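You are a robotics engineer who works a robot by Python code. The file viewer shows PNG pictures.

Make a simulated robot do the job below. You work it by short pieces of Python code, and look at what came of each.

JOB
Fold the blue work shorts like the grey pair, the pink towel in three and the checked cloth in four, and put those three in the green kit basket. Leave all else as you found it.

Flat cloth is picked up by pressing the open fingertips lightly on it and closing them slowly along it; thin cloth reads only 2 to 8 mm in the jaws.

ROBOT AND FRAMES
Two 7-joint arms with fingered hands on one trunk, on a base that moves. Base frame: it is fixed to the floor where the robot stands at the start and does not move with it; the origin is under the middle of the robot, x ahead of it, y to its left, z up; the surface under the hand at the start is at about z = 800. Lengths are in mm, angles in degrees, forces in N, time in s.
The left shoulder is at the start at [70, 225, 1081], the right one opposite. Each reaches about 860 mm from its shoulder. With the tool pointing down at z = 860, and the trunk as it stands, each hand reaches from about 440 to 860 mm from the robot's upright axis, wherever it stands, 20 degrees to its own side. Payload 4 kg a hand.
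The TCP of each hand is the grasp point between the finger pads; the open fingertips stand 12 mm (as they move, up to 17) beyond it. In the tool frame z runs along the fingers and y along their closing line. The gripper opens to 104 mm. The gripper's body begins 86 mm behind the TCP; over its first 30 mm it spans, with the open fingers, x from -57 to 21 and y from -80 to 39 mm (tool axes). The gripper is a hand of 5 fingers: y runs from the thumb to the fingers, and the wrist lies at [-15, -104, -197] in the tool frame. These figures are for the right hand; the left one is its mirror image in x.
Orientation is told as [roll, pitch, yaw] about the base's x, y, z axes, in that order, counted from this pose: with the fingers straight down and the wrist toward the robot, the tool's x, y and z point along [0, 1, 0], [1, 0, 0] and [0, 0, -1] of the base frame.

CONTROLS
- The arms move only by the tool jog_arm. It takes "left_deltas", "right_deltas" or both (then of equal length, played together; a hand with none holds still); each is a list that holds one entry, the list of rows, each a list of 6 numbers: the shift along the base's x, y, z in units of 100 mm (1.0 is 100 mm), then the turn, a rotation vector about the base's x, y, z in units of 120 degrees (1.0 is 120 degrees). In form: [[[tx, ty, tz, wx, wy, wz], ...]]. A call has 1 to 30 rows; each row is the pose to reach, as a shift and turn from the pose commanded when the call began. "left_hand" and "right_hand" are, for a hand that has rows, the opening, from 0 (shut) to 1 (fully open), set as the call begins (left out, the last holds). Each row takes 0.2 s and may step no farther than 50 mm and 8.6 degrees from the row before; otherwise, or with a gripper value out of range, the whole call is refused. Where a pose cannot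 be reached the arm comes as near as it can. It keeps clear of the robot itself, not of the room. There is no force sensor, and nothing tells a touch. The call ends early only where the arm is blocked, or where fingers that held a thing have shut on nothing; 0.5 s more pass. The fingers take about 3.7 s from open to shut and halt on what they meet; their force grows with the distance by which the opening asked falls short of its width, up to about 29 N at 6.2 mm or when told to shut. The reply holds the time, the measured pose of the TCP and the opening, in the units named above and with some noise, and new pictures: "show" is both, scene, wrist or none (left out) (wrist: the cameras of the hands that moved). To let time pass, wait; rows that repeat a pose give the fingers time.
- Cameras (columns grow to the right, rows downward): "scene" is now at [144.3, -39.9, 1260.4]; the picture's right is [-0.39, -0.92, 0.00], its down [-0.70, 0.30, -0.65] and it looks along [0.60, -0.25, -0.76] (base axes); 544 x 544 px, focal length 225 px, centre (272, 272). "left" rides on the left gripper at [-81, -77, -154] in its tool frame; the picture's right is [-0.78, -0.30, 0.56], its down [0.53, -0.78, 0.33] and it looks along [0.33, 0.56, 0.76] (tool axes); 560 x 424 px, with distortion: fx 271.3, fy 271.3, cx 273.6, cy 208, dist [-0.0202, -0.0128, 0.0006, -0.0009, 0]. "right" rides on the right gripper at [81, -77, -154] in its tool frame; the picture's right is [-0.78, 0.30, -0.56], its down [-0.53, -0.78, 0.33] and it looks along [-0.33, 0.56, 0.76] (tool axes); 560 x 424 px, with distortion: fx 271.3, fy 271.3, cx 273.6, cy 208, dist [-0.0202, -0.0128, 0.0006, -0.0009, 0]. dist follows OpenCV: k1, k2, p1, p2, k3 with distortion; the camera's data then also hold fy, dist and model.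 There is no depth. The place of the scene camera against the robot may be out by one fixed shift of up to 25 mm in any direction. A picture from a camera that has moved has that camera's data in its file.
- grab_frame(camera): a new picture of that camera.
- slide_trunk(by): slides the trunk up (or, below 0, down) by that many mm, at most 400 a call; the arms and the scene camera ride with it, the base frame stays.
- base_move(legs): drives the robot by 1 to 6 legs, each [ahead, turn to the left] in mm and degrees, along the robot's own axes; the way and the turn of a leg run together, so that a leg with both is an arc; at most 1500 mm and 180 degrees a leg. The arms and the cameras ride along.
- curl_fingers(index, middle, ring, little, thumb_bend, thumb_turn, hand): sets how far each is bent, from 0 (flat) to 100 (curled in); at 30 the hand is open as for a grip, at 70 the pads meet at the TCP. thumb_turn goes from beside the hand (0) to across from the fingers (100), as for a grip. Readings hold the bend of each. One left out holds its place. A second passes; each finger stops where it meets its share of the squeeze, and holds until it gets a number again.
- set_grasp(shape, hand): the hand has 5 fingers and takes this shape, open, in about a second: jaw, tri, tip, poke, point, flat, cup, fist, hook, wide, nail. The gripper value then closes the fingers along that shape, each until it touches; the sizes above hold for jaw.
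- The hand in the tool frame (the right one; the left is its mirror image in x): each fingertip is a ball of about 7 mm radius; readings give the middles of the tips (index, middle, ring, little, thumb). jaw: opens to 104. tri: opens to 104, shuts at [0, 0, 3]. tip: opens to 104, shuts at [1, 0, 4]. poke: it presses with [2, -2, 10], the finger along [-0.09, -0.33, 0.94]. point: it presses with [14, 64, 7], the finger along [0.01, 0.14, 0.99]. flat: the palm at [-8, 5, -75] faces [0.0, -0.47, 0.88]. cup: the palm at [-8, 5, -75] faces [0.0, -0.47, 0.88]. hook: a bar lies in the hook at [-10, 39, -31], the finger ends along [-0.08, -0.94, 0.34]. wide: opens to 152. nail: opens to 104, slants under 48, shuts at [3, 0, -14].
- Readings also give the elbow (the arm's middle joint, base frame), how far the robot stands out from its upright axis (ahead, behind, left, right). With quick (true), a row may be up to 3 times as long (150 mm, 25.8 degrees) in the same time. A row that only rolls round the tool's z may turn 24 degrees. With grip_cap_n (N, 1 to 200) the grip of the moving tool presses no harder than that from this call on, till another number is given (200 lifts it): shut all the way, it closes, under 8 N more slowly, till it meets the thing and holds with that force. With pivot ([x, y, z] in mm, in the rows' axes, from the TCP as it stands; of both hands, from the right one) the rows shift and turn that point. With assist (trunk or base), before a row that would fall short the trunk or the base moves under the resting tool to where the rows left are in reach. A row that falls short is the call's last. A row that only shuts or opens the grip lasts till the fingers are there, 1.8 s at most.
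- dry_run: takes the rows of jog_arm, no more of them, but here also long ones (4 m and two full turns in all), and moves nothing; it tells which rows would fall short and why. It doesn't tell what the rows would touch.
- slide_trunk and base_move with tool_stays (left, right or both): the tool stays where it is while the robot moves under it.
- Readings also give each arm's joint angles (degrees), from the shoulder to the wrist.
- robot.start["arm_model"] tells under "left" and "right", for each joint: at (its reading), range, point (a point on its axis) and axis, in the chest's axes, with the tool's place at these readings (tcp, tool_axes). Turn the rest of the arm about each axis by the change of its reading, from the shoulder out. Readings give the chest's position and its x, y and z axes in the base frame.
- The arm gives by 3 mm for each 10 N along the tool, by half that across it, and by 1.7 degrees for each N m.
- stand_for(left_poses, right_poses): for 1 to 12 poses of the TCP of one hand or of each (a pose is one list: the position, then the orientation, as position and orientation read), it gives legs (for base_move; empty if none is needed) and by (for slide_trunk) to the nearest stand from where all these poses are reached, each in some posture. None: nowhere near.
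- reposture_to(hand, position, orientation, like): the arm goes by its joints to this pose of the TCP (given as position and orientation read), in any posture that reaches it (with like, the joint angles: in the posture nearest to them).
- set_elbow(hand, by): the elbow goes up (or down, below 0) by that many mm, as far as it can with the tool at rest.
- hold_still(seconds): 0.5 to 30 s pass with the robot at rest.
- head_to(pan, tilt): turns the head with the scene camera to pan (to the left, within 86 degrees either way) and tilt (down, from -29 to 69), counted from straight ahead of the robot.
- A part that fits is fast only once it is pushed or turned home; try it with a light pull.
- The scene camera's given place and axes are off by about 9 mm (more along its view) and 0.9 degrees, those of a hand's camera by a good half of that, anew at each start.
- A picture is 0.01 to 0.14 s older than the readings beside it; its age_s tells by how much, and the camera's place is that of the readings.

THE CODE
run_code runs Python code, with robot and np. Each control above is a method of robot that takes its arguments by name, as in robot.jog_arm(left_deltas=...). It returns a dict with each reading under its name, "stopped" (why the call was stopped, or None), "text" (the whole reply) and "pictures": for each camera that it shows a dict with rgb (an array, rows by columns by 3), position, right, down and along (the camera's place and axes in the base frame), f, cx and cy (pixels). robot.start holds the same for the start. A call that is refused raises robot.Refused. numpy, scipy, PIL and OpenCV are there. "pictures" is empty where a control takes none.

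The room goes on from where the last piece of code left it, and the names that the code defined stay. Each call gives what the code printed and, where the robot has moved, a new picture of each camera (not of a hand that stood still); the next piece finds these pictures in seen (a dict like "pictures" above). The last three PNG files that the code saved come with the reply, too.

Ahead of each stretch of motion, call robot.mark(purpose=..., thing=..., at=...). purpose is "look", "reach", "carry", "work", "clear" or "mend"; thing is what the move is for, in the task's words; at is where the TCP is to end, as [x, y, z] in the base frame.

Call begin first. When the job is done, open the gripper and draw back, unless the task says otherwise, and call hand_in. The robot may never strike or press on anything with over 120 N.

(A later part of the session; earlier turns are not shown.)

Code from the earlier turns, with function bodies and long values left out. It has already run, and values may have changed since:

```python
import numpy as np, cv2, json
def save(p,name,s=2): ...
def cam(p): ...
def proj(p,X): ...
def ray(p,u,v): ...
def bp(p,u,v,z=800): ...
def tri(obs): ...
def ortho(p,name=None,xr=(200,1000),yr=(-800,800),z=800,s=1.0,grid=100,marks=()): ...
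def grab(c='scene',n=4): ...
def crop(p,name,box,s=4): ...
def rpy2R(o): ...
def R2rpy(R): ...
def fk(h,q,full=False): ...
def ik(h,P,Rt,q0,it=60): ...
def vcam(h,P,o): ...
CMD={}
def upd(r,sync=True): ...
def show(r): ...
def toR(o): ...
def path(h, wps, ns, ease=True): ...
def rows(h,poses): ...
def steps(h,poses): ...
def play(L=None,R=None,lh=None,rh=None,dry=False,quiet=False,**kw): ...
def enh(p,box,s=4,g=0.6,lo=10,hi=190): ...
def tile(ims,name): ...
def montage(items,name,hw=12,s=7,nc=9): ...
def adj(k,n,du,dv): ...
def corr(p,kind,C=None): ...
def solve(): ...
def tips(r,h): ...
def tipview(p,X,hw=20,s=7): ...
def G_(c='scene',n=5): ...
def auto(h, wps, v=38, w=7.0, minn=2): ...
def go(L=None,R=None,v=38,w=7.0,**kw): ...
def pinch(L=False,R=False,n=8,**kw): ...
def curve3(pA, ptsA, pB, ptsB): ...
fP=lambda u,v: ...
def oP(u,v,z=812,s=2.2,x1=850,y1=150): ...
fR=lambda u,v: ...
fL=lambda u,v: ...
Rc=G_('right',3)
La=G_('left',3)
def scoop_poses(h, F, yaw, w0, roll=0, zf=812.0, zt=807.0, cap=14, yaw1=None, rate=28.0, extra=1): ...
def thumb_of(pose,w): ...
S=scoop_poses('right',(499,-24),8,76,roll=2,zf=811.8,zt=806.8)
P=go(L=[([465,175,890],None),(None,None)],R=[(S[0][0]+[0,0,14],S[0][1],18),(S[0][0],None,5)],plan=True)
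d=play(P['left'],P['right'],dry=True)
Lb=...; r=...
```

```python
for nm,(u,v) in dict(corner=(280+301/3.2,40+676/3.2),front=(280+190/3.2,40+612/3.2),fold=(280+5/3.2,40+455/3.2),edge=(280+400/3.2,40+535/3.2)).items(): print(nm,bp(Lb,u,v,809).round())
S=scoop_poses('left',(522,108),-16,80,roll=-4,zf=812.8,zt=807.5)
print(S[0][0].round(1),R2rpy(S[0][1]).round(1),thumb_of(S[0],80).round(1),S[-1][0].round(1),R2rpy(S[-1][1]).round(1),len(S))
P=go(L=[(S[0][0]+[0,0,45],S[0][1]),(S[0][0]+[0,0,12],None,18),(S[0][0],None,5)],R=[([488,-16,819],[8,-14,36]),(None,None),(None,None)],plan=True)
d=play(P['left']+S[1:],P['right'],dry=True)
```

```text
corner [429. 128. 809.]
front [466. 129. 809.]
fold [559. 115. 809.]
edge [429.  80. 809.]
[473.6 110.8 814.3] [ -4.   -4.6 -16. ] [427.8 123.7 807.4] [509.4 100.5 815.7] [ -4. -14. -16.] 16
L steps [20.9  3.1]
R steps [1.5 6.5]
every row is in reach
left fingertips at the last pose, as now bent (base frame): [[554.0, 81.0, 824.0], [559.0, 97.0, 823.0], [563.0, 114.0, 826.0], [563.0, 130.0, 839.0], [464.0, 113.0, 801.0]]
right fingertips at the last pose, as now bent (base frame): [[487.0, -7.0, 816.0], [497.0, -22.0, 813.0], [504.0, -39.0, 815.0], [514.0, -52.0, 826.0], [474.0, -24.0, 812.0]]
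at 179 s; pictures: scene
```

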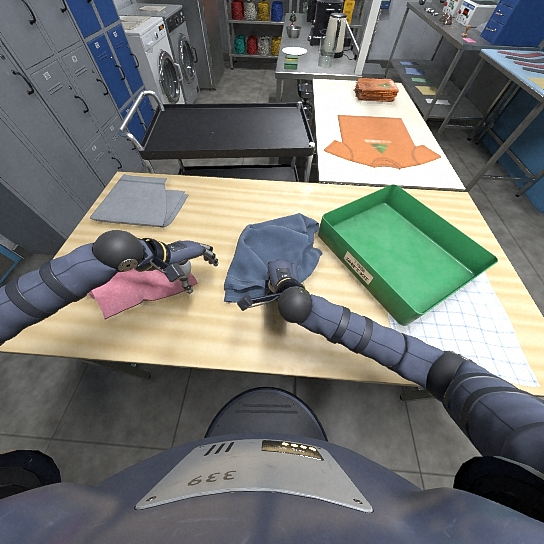

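```python
S=scoop_poses('left',(512,105),-14,80,roll=-4,zf=812.8,zt=807.8)
P=go(L=[(S[0][0]+[0,0,45],S[0][1]),(S[0][0]+[0,0,12],None,18),(S[0][0],None,5)],R=[([488,-16,820],[8,-14,36]),(None,None),(None,None)],plan=True)
r=play(P['left'],P['right'],lh=80/104); print(tips(r,'left').round(1),r['right_fingertips'])
La=G_('left',2)
r=play(L=S[1:],lh=0.0); print(r['left_fingertips'])
Rb=G_('right',2);Lb=G_('left',2)
tile([enh(x,(170,130,400,380),3.2,0.7,5,200) for x in (La,Lb)],'b.png'); enh(Rb,(40,40,360,360),3,0.6,5,200).save('a.png')
```

```text
t 181.4 stopped None chest [-0.3, -0.1, 1231.1] base [-1.0, -0.5, -0.0]
  left [462.7, 106.1, 815.4] [-3.7, -4.3, -14.4] w 78.5 q [22.6, 39.2, -55.0, 116.7, 12.5, -64.0, 50.9] elb [183.0, 421.0, 990.0]
  right [488.6, -16.1, 821.5] [7.9, -14.2, 35.7] w 0.0 q [38.6, 37.0, -72.5, 106.3, 21.3, -38.8, 44.1] elb [246.0, -409.0, 1020.0]
[[506.8  88.9 815.1]
 [511.1 105.2 814.8]
 [516.4 122.  817.2]
 [519.8 136.8 831.6]
 [416.  118.3 808.3]] [[6.1, 4.9, 4.8], [-10.5, 1.9, 5.0], [-28.1, -1.2, -0.7], [-42.9, 1.8, -13.1], [3.0, -15.6, 2.7]]
t 184.8 stopped None chest [-0.5, -0.2, 1230.8] base [-1.0, -0.5, -0.0]
  left [498.7, 96.9, 817.3] [-3.8, -14.0, -14.0] w 0.0 q [21.1, 37.2, -54.5, 112.6, 2.3, -54.9, 54.0] elb [179.0, 412.0, 981.0]
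  right [488.5, -16.3, 821.6] [7.9, -14.3, 35.7] w 0.0 q [38.7, 37.1, -72.5, 106.3, 21.3, -38.8, 44.1] elb [246.0, -409.0, 1020.0]
[[-7.8, 3.5, 3.7], [13.1, 2.5, 3.7], [28.1, -0.5, 1.8], [42.2, 2.7, -12.1], [-0.9, -14.1, 2.5]]
at 185 s; pictures: scene, right, left, b.png, a.png
```

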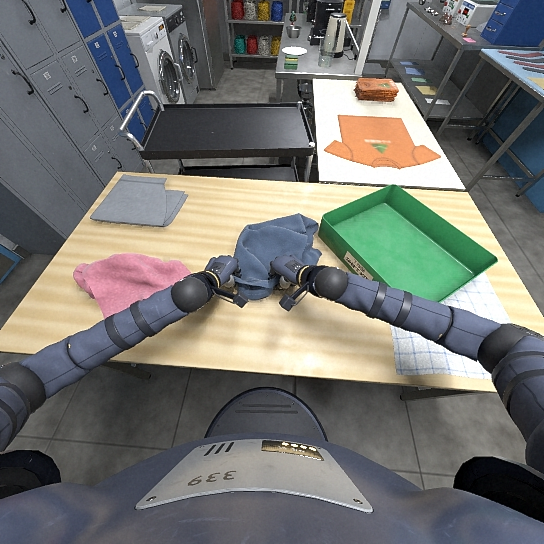

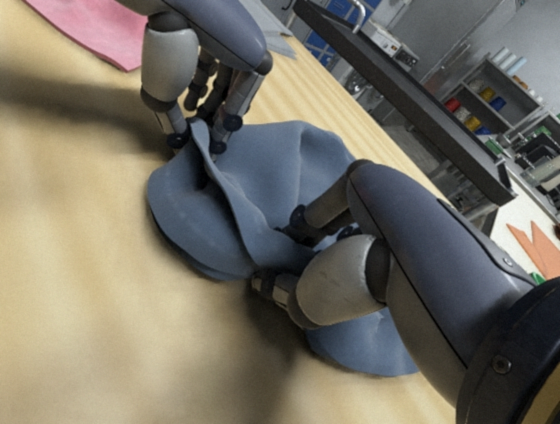

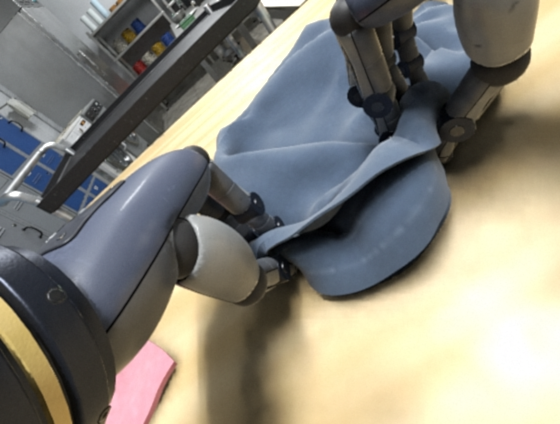

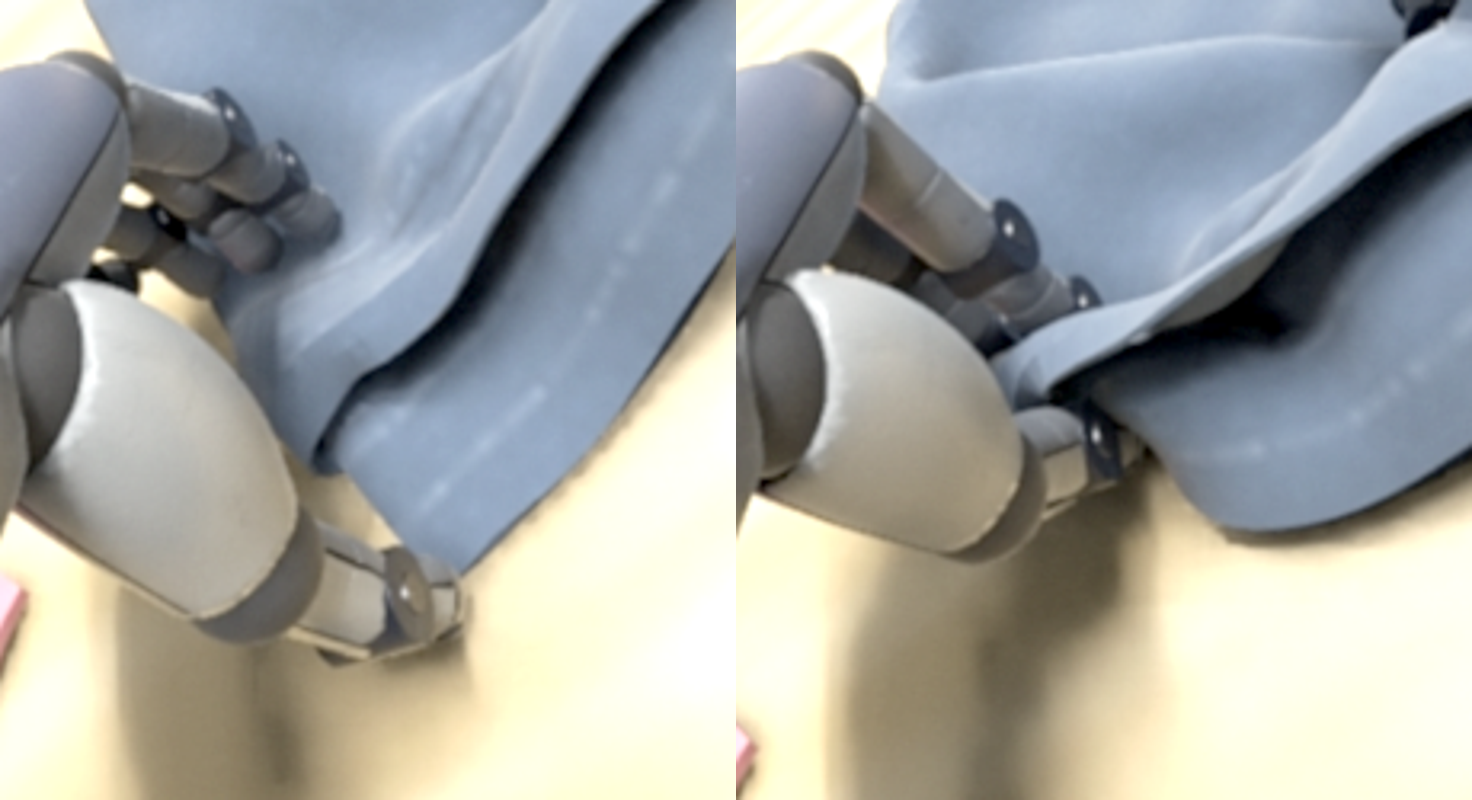

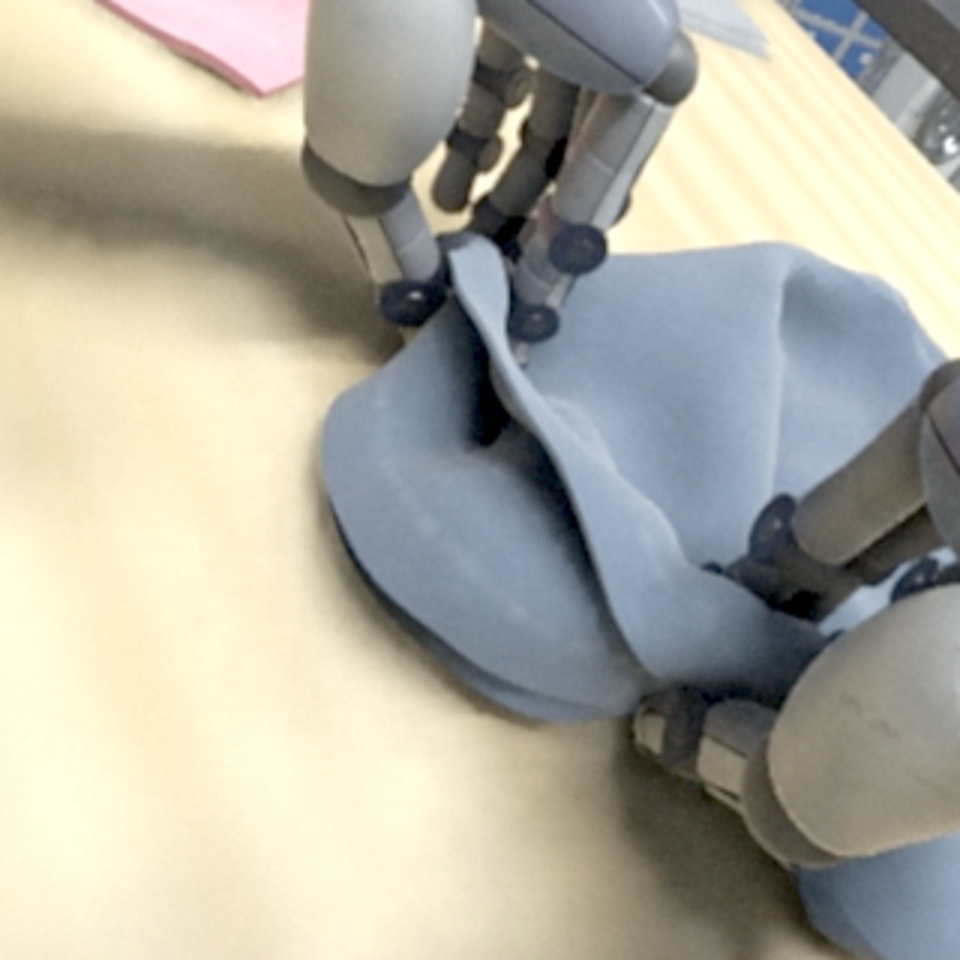

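```python
robot.mark(purpose='work',thing='blue work shorts (lift by the doubled waist so the legs hang together)',at=[590,110,1290])
r=go(L=[([502,100,850],[-4,-16,-18],12),([540,108,1000],[-5,-25,-25],25)],R=[([494,-16,853],[8,-16,33],12),([540,-10,1000],[5,-25,25],25)])
print(r['left_fingertips'],r['right_fingertips'])
Rb=G_('right',2);Lb=G_('left',2);Pb=G_('scene',3)
enh(Pb,(190,150,370,330),5.5,0.6,5,200).save('a.png')
```

```text
t 187.1 stopped None chest [0.4, 0.0, 1231.3] base [-1.0, -0.5, -0.0]
  left [539.7, 108.6, 999.9] [-5.0, -24.7, -24.9] w 0.0 q [39.3, 48.9, -49.5, 123.7, 28.6, -51.9, 43.3] elb [225.0, 464.0, 1063.0]
  right [539.7, -10.1, 999.9] [5.0, -24.8, 25.0] w 0.0 q [47.7, 33.6, -61.0, 120.0, 17.5, -62.1, 52.4] elb [287.0, -393.0, 1047.0]
[[-5.4, 3.3, 5.8], [11.5, 1.8, 4.9], [28.1, -0.5, 1.8], [42.2, 2.7, -12.1], [-1.9, -13.1, 3.3]] [[6.1, 4.9, 4.8], [-9.9, 3.3, 5.7], [-28.1, -1.2, -0.7], [-42.9, 1.8, -13.1], [1.4, -15.0, 2.9]]
at 187 s; pictures: scene, right, left, a.png
```

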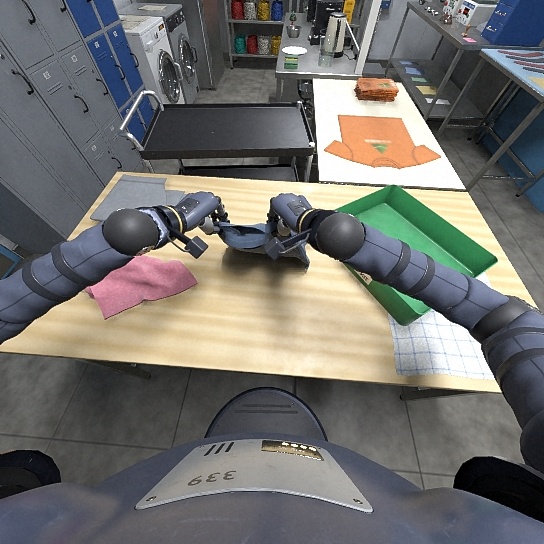

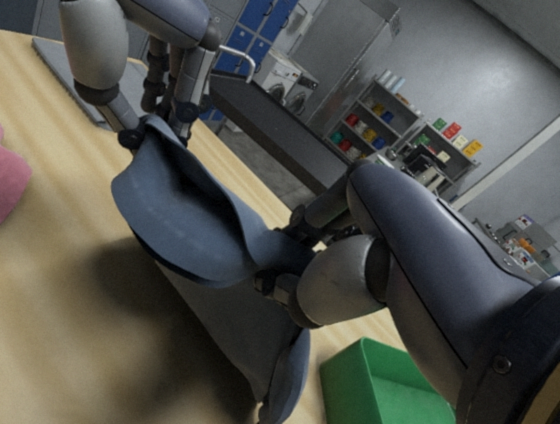

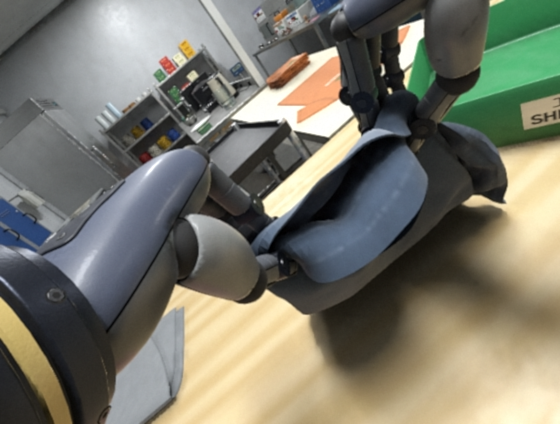

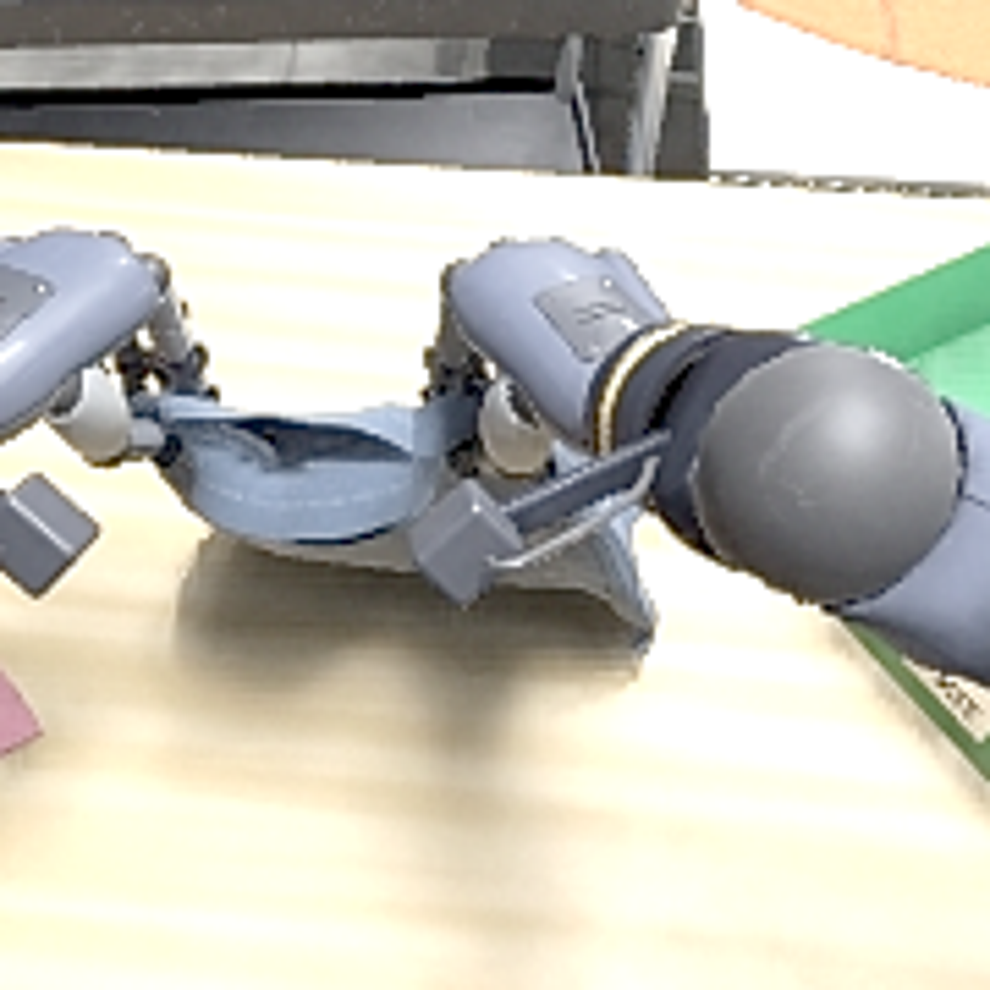

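```python
r=go(L=[([620,124,1300],[-5,-40,-25],30)],R=[([620,-4,1300],[5,-40,25],30)])
print(r['left_fingertips'],r['right_fingertips'])
Rb=G_('right',3);Lb=G_('left',3);Pb=G_('scene',4)
enh(Pb,(160,30,380,270),4.5,0.55,5,200).save('a.png'); tile([enh(Lb,(200,100,560,424),2.2,0.55,5,200),enh(Rb,(0,100,360,424),2.2,0.55,5,200)],'b.png')
```

```text
t 190.0 stopped None chest [0.5, -0.1, 1230.7] base [-1.0, -0.5, -0.0]
  left [619.6, 124.2, 1300.3] [-4.6, -39.6, -25.5] w 0.0 q [74.9, 41.8, -39.6, 108.3, 54.9, -62.3, 30.6] elb [320.0, 435.0, 1179.0]
  right [620.4, -3.4, 1300.0] [5.1, -39.9, 25.0] w 0.0 q [79.2, 24.5, -47.2, 105.3, 39.0, -68.6, 41.9] elb [373.0, -348.0, 1187.0]
[[-5.4, 3.3, 5.8], [11.5, 1.8, 4.9], [28.1, -0.5, 1.8], [42.2, 2.7, -12.1], [-1.5, -11.5, 2.9]] [[6.1, 4.9, 4.8], [-9.9, 3.3, 5.7], [-28.1, -1.2, -0.7], [-42.9, 1.8, -13.1], [1.4, -15.0, 2.9]]
at 190 s; pictures: scene, right, left, a.png, b.png
```

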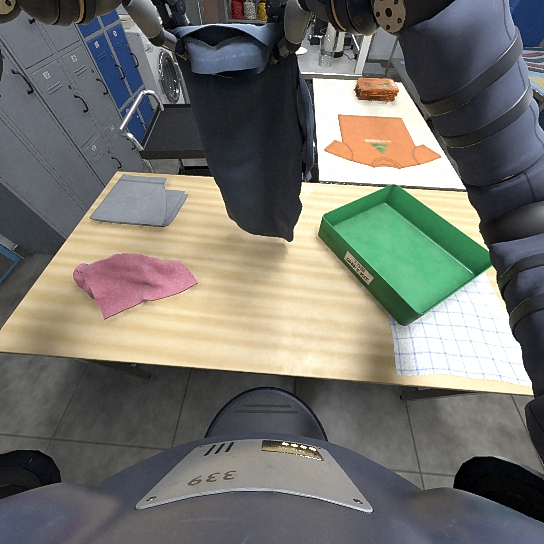

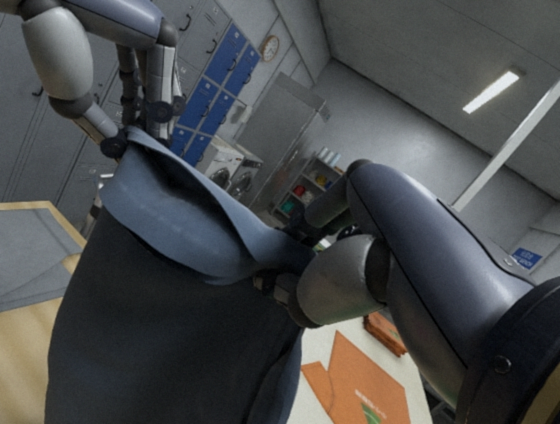

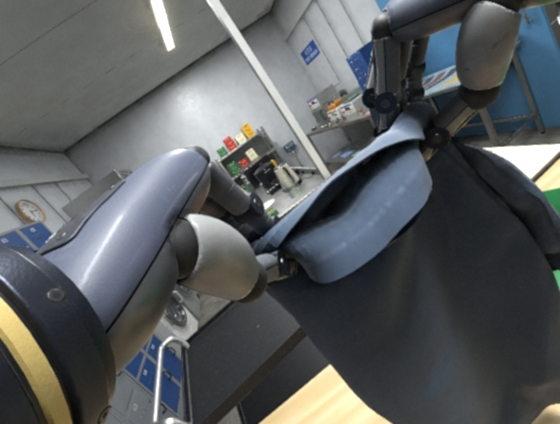

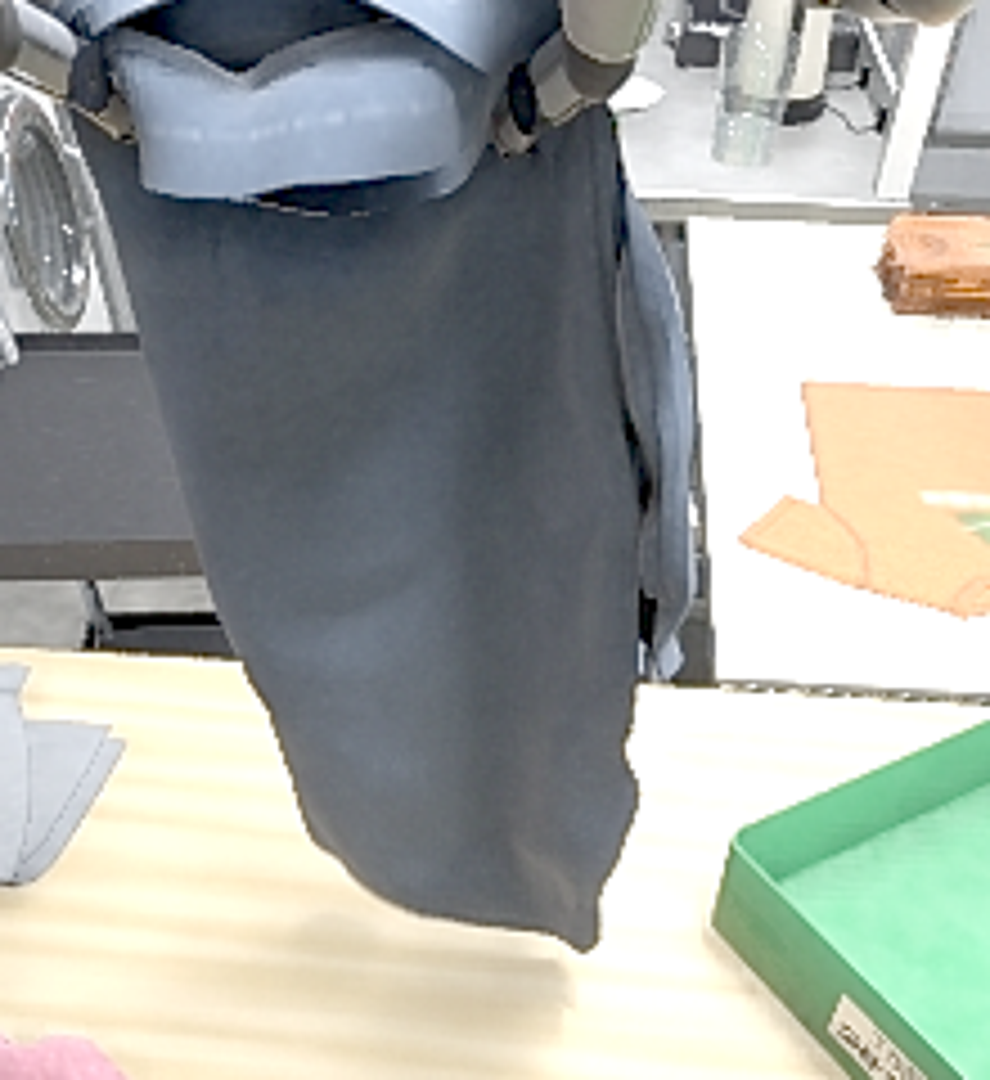

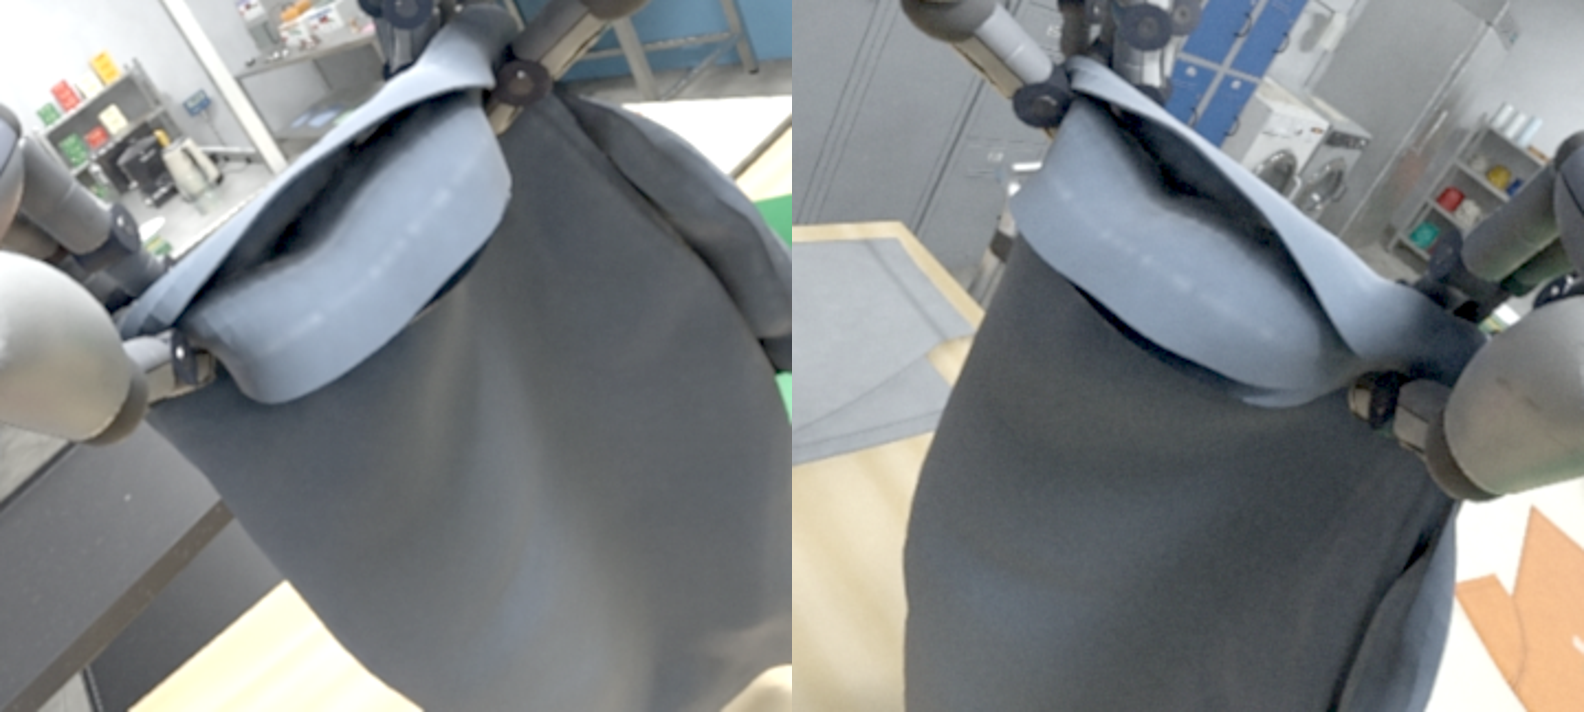

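```python
def bpx(p,u,v,x):
    c,d=ray(p,u,v); return c+d*(x-c[0])/d[0]
for nm,(u,v) in dict(nearouter=(590,950),nearinner=(310,835),nearmid=(420,910),farend=(665,678),crotch=(245,665),farhip=(690,330)).items():
    print(nm,[bpx(Pb,160+u/4.5,30+v/4.5,x).round().tolist() for x in (590,620,650,680)])
Pc=G_('scene',8); enh(Pc,(270,90,340,250),7,0.6,5,200).save('a.png')
```

```text
nearouter [[590.0, -65.0, 888.0], [620.0, -69.0, 852.0], [650.0, -73.0, 817.0], [680.0, -77.0, 782.0]]
nearinner [[590.0, 105.0, 984.0], [620.0, 113.0, 956.0], [650.0, 121.0, 927.0], [680.0, 128.0, 898.0]]
nearmid [[590.0, 45.0, 923.0], [620.0, 49.0, 890.0], [650.0, 52.0, 857.0], [680.0, 56.0, 824.0]]
farend [[590.0, -84.0, 1093.0], [620.0, -89.0, 1071.0], [650.0, -95.0, 1050.0], [680.0, -100.0, 1029.0]]
crotch [[590.0, 121.0, 1095.0], [620.0, 130.0, 1073.0], [650.0, 138.0, 1052.0], [680.0, 147.0, 1031.0]]
farhip [[590.0, -71.0, 1238.0], [620.0, -76.0, 1227.0], [650.0, -80.0, 1216.0], [680.0, -85.0, 1204.0]]
at 193 s; pictures: a.png
```

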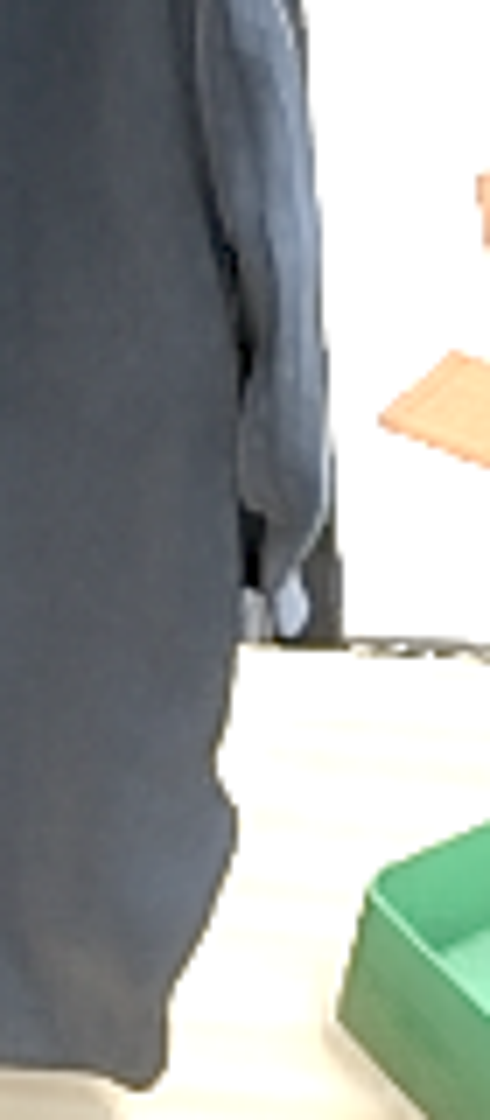

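```python
robot.mark(purpose='work',thing='blue work shorts (shake the legs down)',at=[620,124,1330])
offs=[(0,0,40),(10,0,85),(-35,0,20),(35,0,85),(-35,0,20),(35,0,85),(-20,0,20),(0,0,30),(0,0,30)]
L=[(CMD['left'][0]+o,CMD['left'][1]) for o in offs]; R=[(CMD['right'][0]+o,CMD['right'][1]) for o in offs]
r=play(L,R,quick=True); print(r['left_fingertips'],r['right_fingertips'])
Pb=G_('scene',4); enh(Pb,(160,10,380,270),4.2,0.55,5,200).save('a.png')
```

```text
t 195.4 stopped None chest [0.9, -0.1, 1231.3] base [-0.9, -0.5, -0.0]
  left [620.6, 123.3, 1329.1] [-4.9, -39.9, -25.1] w 0.0 q [78.6, 40.0, -39.0, 105.8, 56.4, -65.0, 30.0] elb [329.0, 428.0, 1195.0]
  right [621.0, -4.4, 1328.9] [5.1, -39.9, 25.0] w 0.0 q [83.2, 23.7, -46.7, 102.7, 41.9, -69.9, 41.0] elb [378.0, -344.0, 1209.0]
[[-5.4, 3.3, 5.8], [11.5, 1.8, 4.9], [28.1, -0.5, 1.8], [42.2, 2.7, -12.1], [-1.5, -11.5, 2.9]] [[6.1, 4.9, 4.8], [-9.9, 3.3, 5.7], [-28.1, -1.2, -0.7], [-42.9, 1.8, -13.1], [1.4, -15.0, 2.9]]
at 195 s; pictures: scene, right, left, a.png
```

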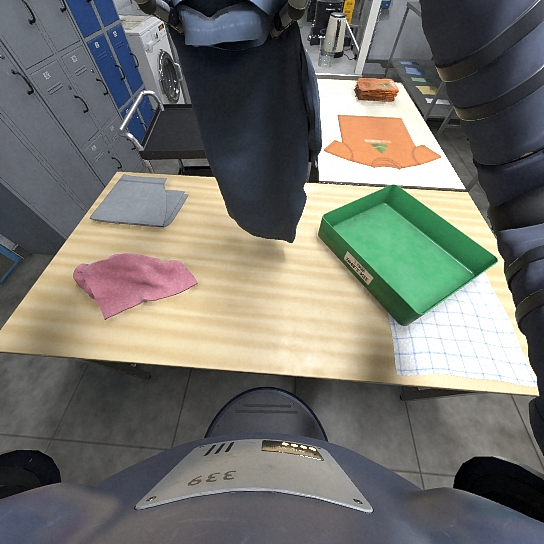

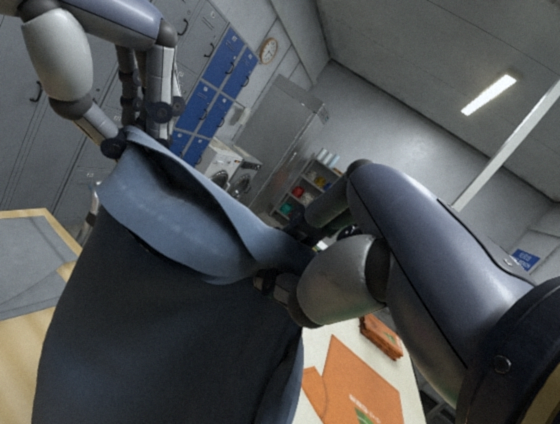

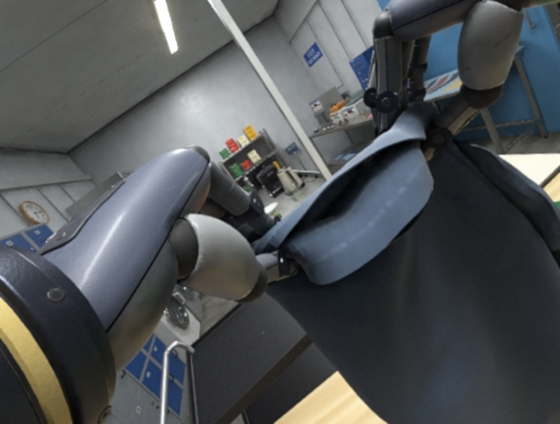

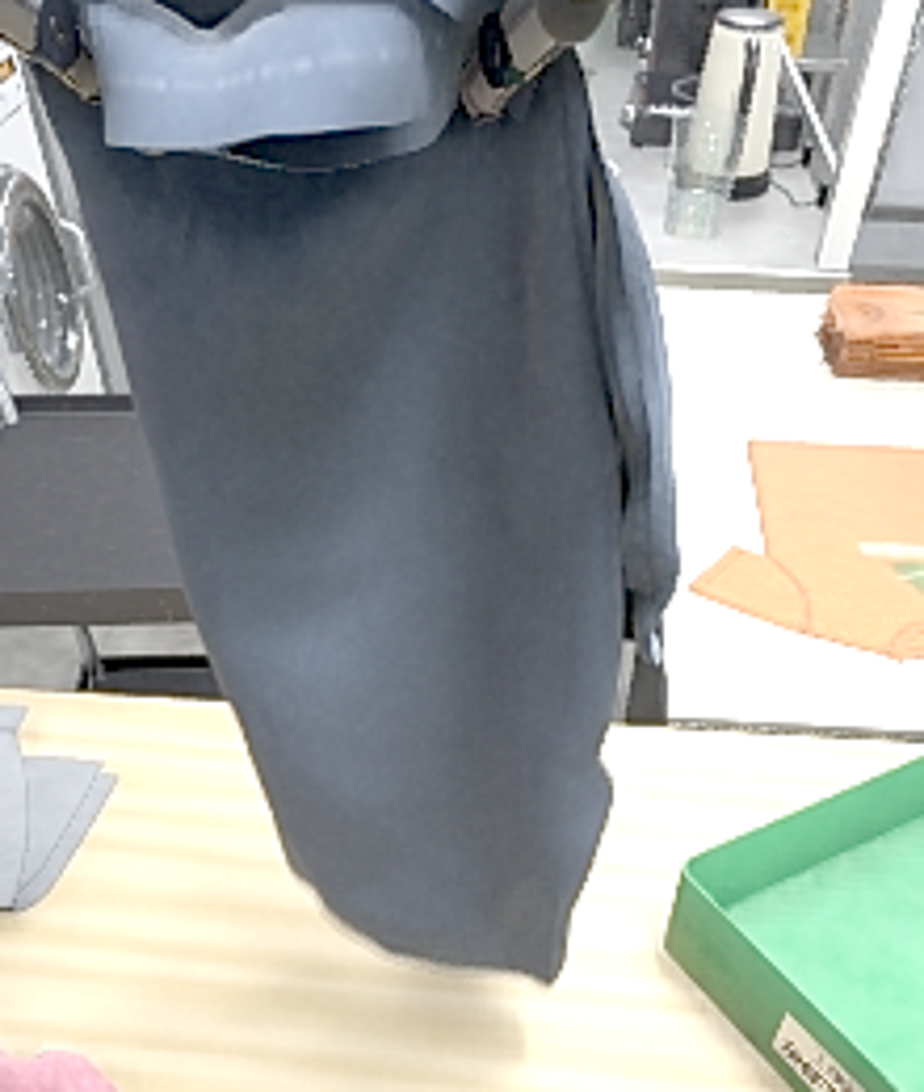

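```python
robot.mark(purpose='work',thing='blue work shorts (lay them flat, leg on leg)',at=[370,150,850])
def pair(c,z,pitch,sep=128,yaw=25,roll=5,head=0,v=None):
    n=np.array([-np.sin(np.radians(head)),np.cos(np.radians(head))]); c=np.array(c,float)
    a=([*(c+n*sep/2),z],[-roll,pitch,head-yaw]); b=([*(c-n*sep/2),z],[roll,pitch,head+yaw])
    return (a+(v,),b+(v,)) if v else (a,b)
W=[pair((750,92),1295,-45,v=30),pair((705,92),1215,-42,v=28),pair((560,90),1040,-28,v=32),pair((440,88),915,-16,v=30),pair((375,88),860,-10,v=22)]
P=go([w[0] for w in W],[w[1] for w in W],plan=True); d=play(P['left'],P['right'],dry=True); print(len(P['left']))
if 'every row is in reach' in d['text']:
    r=play(P['left'],P['right'])
    Rb=G_('right',3);Lb=G_('left',3);Pb=G_('scene',4)
    ortho(Pb,'a.png',z=808,s=1.8,xr=(280,900),yr=(-250,300),grid=50); tile([enh(Lb,(200,0,560,324),2.2,0.7,5,200),enh(Rb,(0,0,400,324),2.2,0.6,5,200)],'b.png')
```

```text
L steps [41.4  2.1]
R steps [41.4  2.1]
every row is in reach
left fingertips at the last pose, as now bent (base frame): [[376.0, 144.0, 857.0], [382.0, 160.0, 855.0], [387.0, 177.0, 857.0], [394.0, 192.0, 869.0], [363.0, 155.0, 855.0]]
right fingertips at the last pose, as now bent (base frame): [[377.0, 32.0, 856.0], [383.0, 17.0, 854.0], [386.0, -2.0, 857.0], [394.0, -16.0, 869.0], [361.0, 20.0, 855.0]]
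26
t 201.1 stopped None chest [0.2, 0.1, 1230.4] base [-1.0, -0.5, -0.0]
  left [374.4, 151.8, 860.1] [-5.1, -10.0, -25.1] w 0.0 q [6.5, 60.2, -46.8, 136.2, 12.8, -49.6, 48.9] elb [104.0, 504.0, 1057.0]
  right [374.8, 24.2, 860.3] [5.1, -10.3, 24.8] w 0.0 q [27.9, 27.9, -73.5, 127.4, -1.5, -75.5, 59.4] elb [215.0, -363.0, 967.0]
at 201 s; pictures: scene, right, left, a.png, b.png
```

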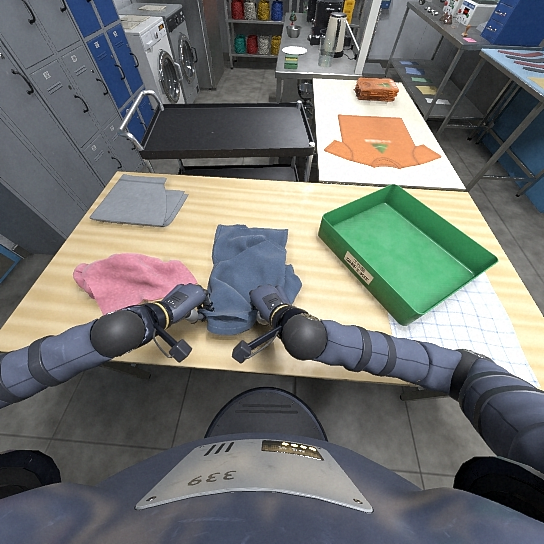

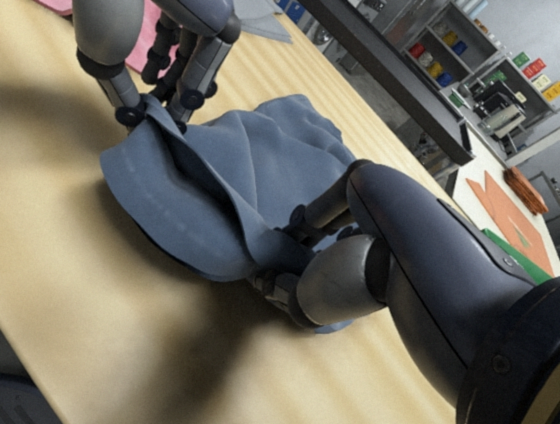

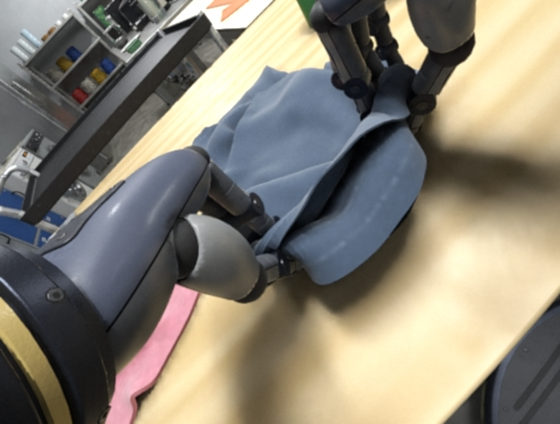

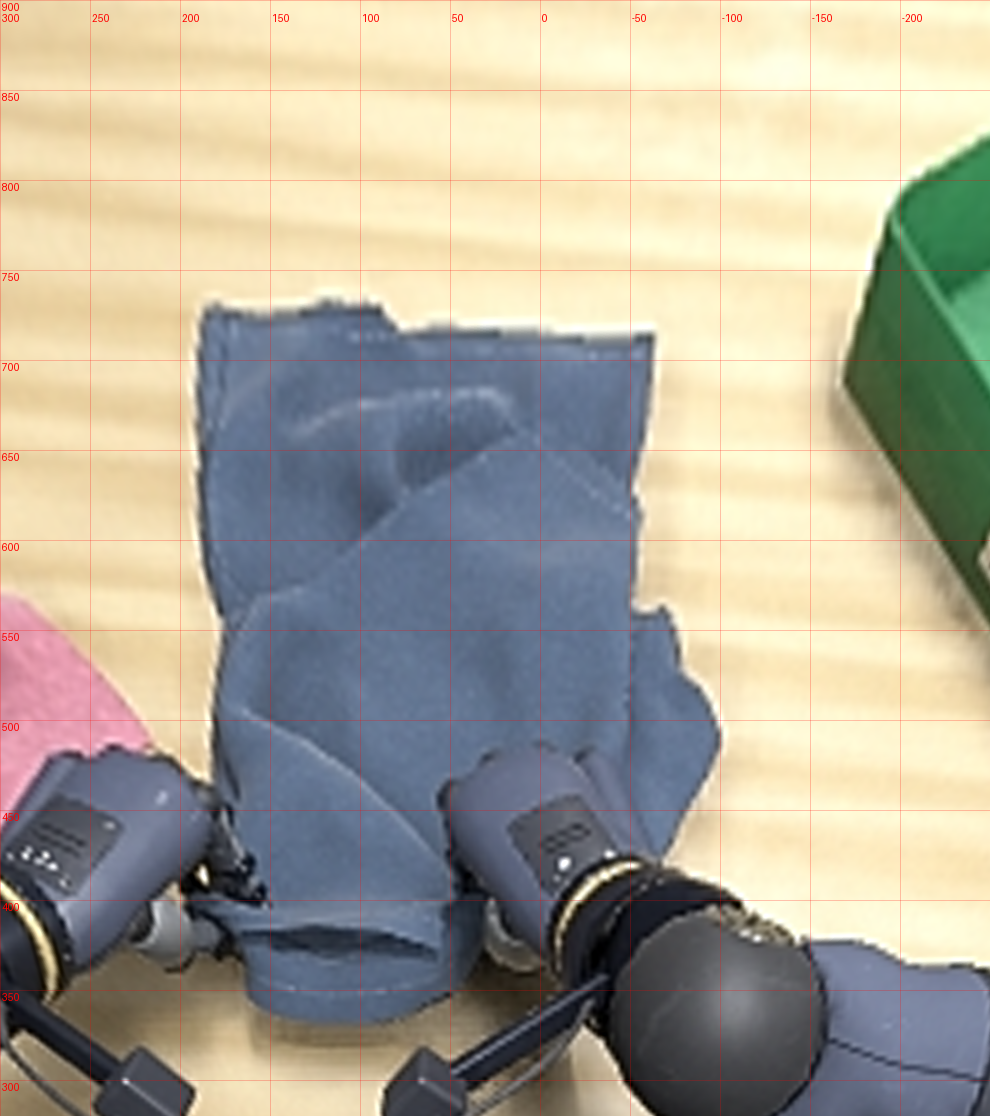

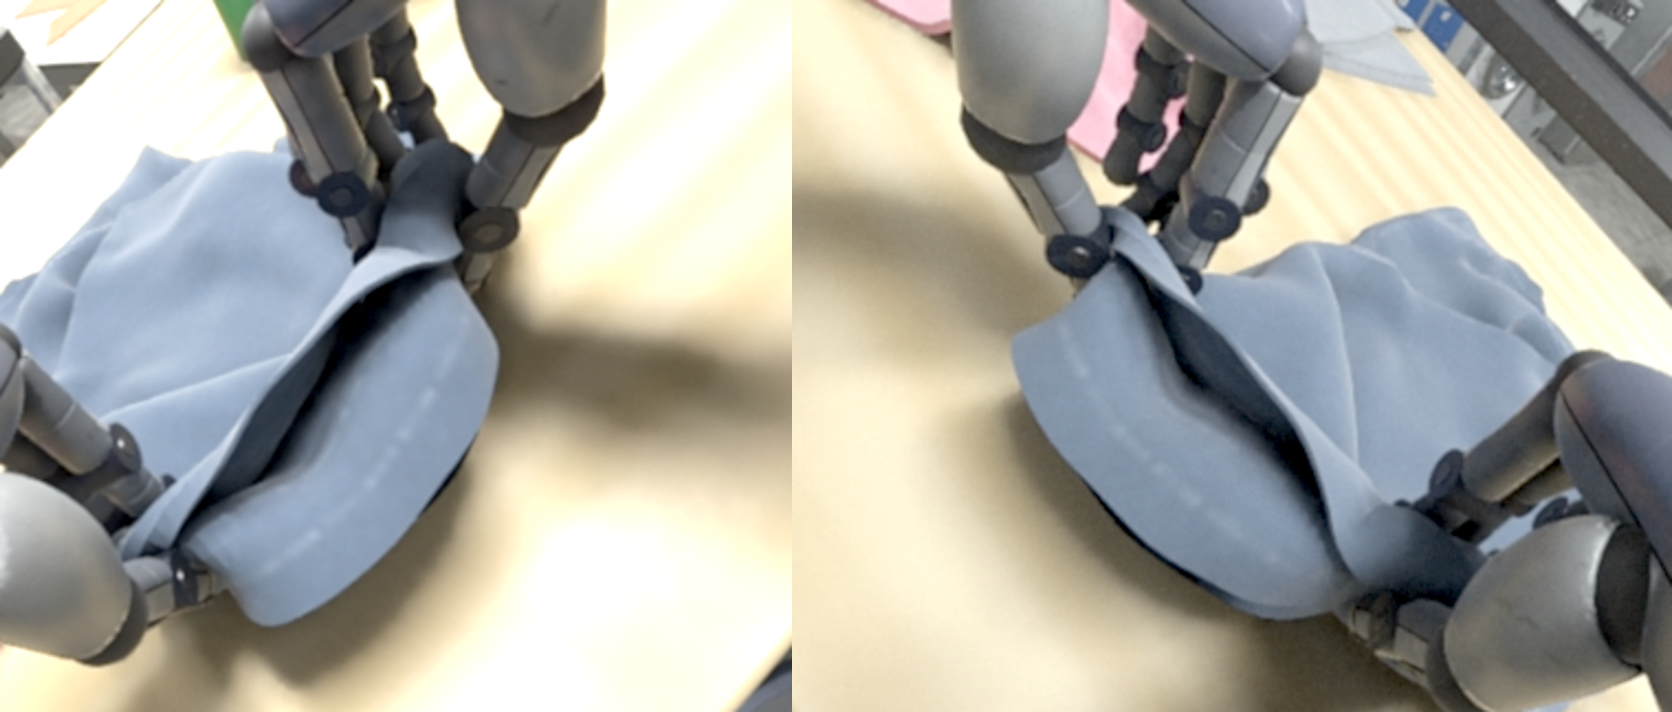

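```python
r=go(L=[([372,152,823],[-5,-10,-28],12)],R=[([372,24,823],[5,-10,22],12)],quiet=True)
robot.mark(purpose='clear',thing='blue work shorts (waist corners)',at=[350,20,830])
r=play(R=path('right',[([352,17,828],[5,-6,20])],[6],ease=False),rh=0.6,quiet=True)
robot.mark(purpose='reach',thing='blue work shorts (bunched hem of the upper leg)',at=[560,-60,830])
r=go(R=[([355,10,880],None,22),([545,-120,960],[0,0,35])])
Rb=G_('right',6);Pb=G_('scene',5)
enh(Rb,(0,20,340,340),3.4,0.8,25,170).save('a.png'); ortho(Pb,'b.png',z=808,s=1.8,xr=(280,800),yr=(-250,300),grid=50)
```

```text
t 206.5 stopped None chest [-0.2, 0.0, 1231.3] base [-1.0, -0.5, -0.0]
  left [370.8, 152.1, 823.2] [-5.1, -10.0, -28.0] w 0.0 q [4.3, 59.1, -48.9, 130.4, 10.7, -42.2, 46.2] elb [97.0, 500.0, 1051.0]
  right [545.1, -119.9, 960.1] [-0.1, -0.1, 35.0] w 60.8 q [50.8, 40.2, -52.7, 108.6, 52.1, -72.0, 19.9] elb [281.0, -426.0, 1075.0]
at 207 s; pictures: scene, right, left, a.png, b.png
```

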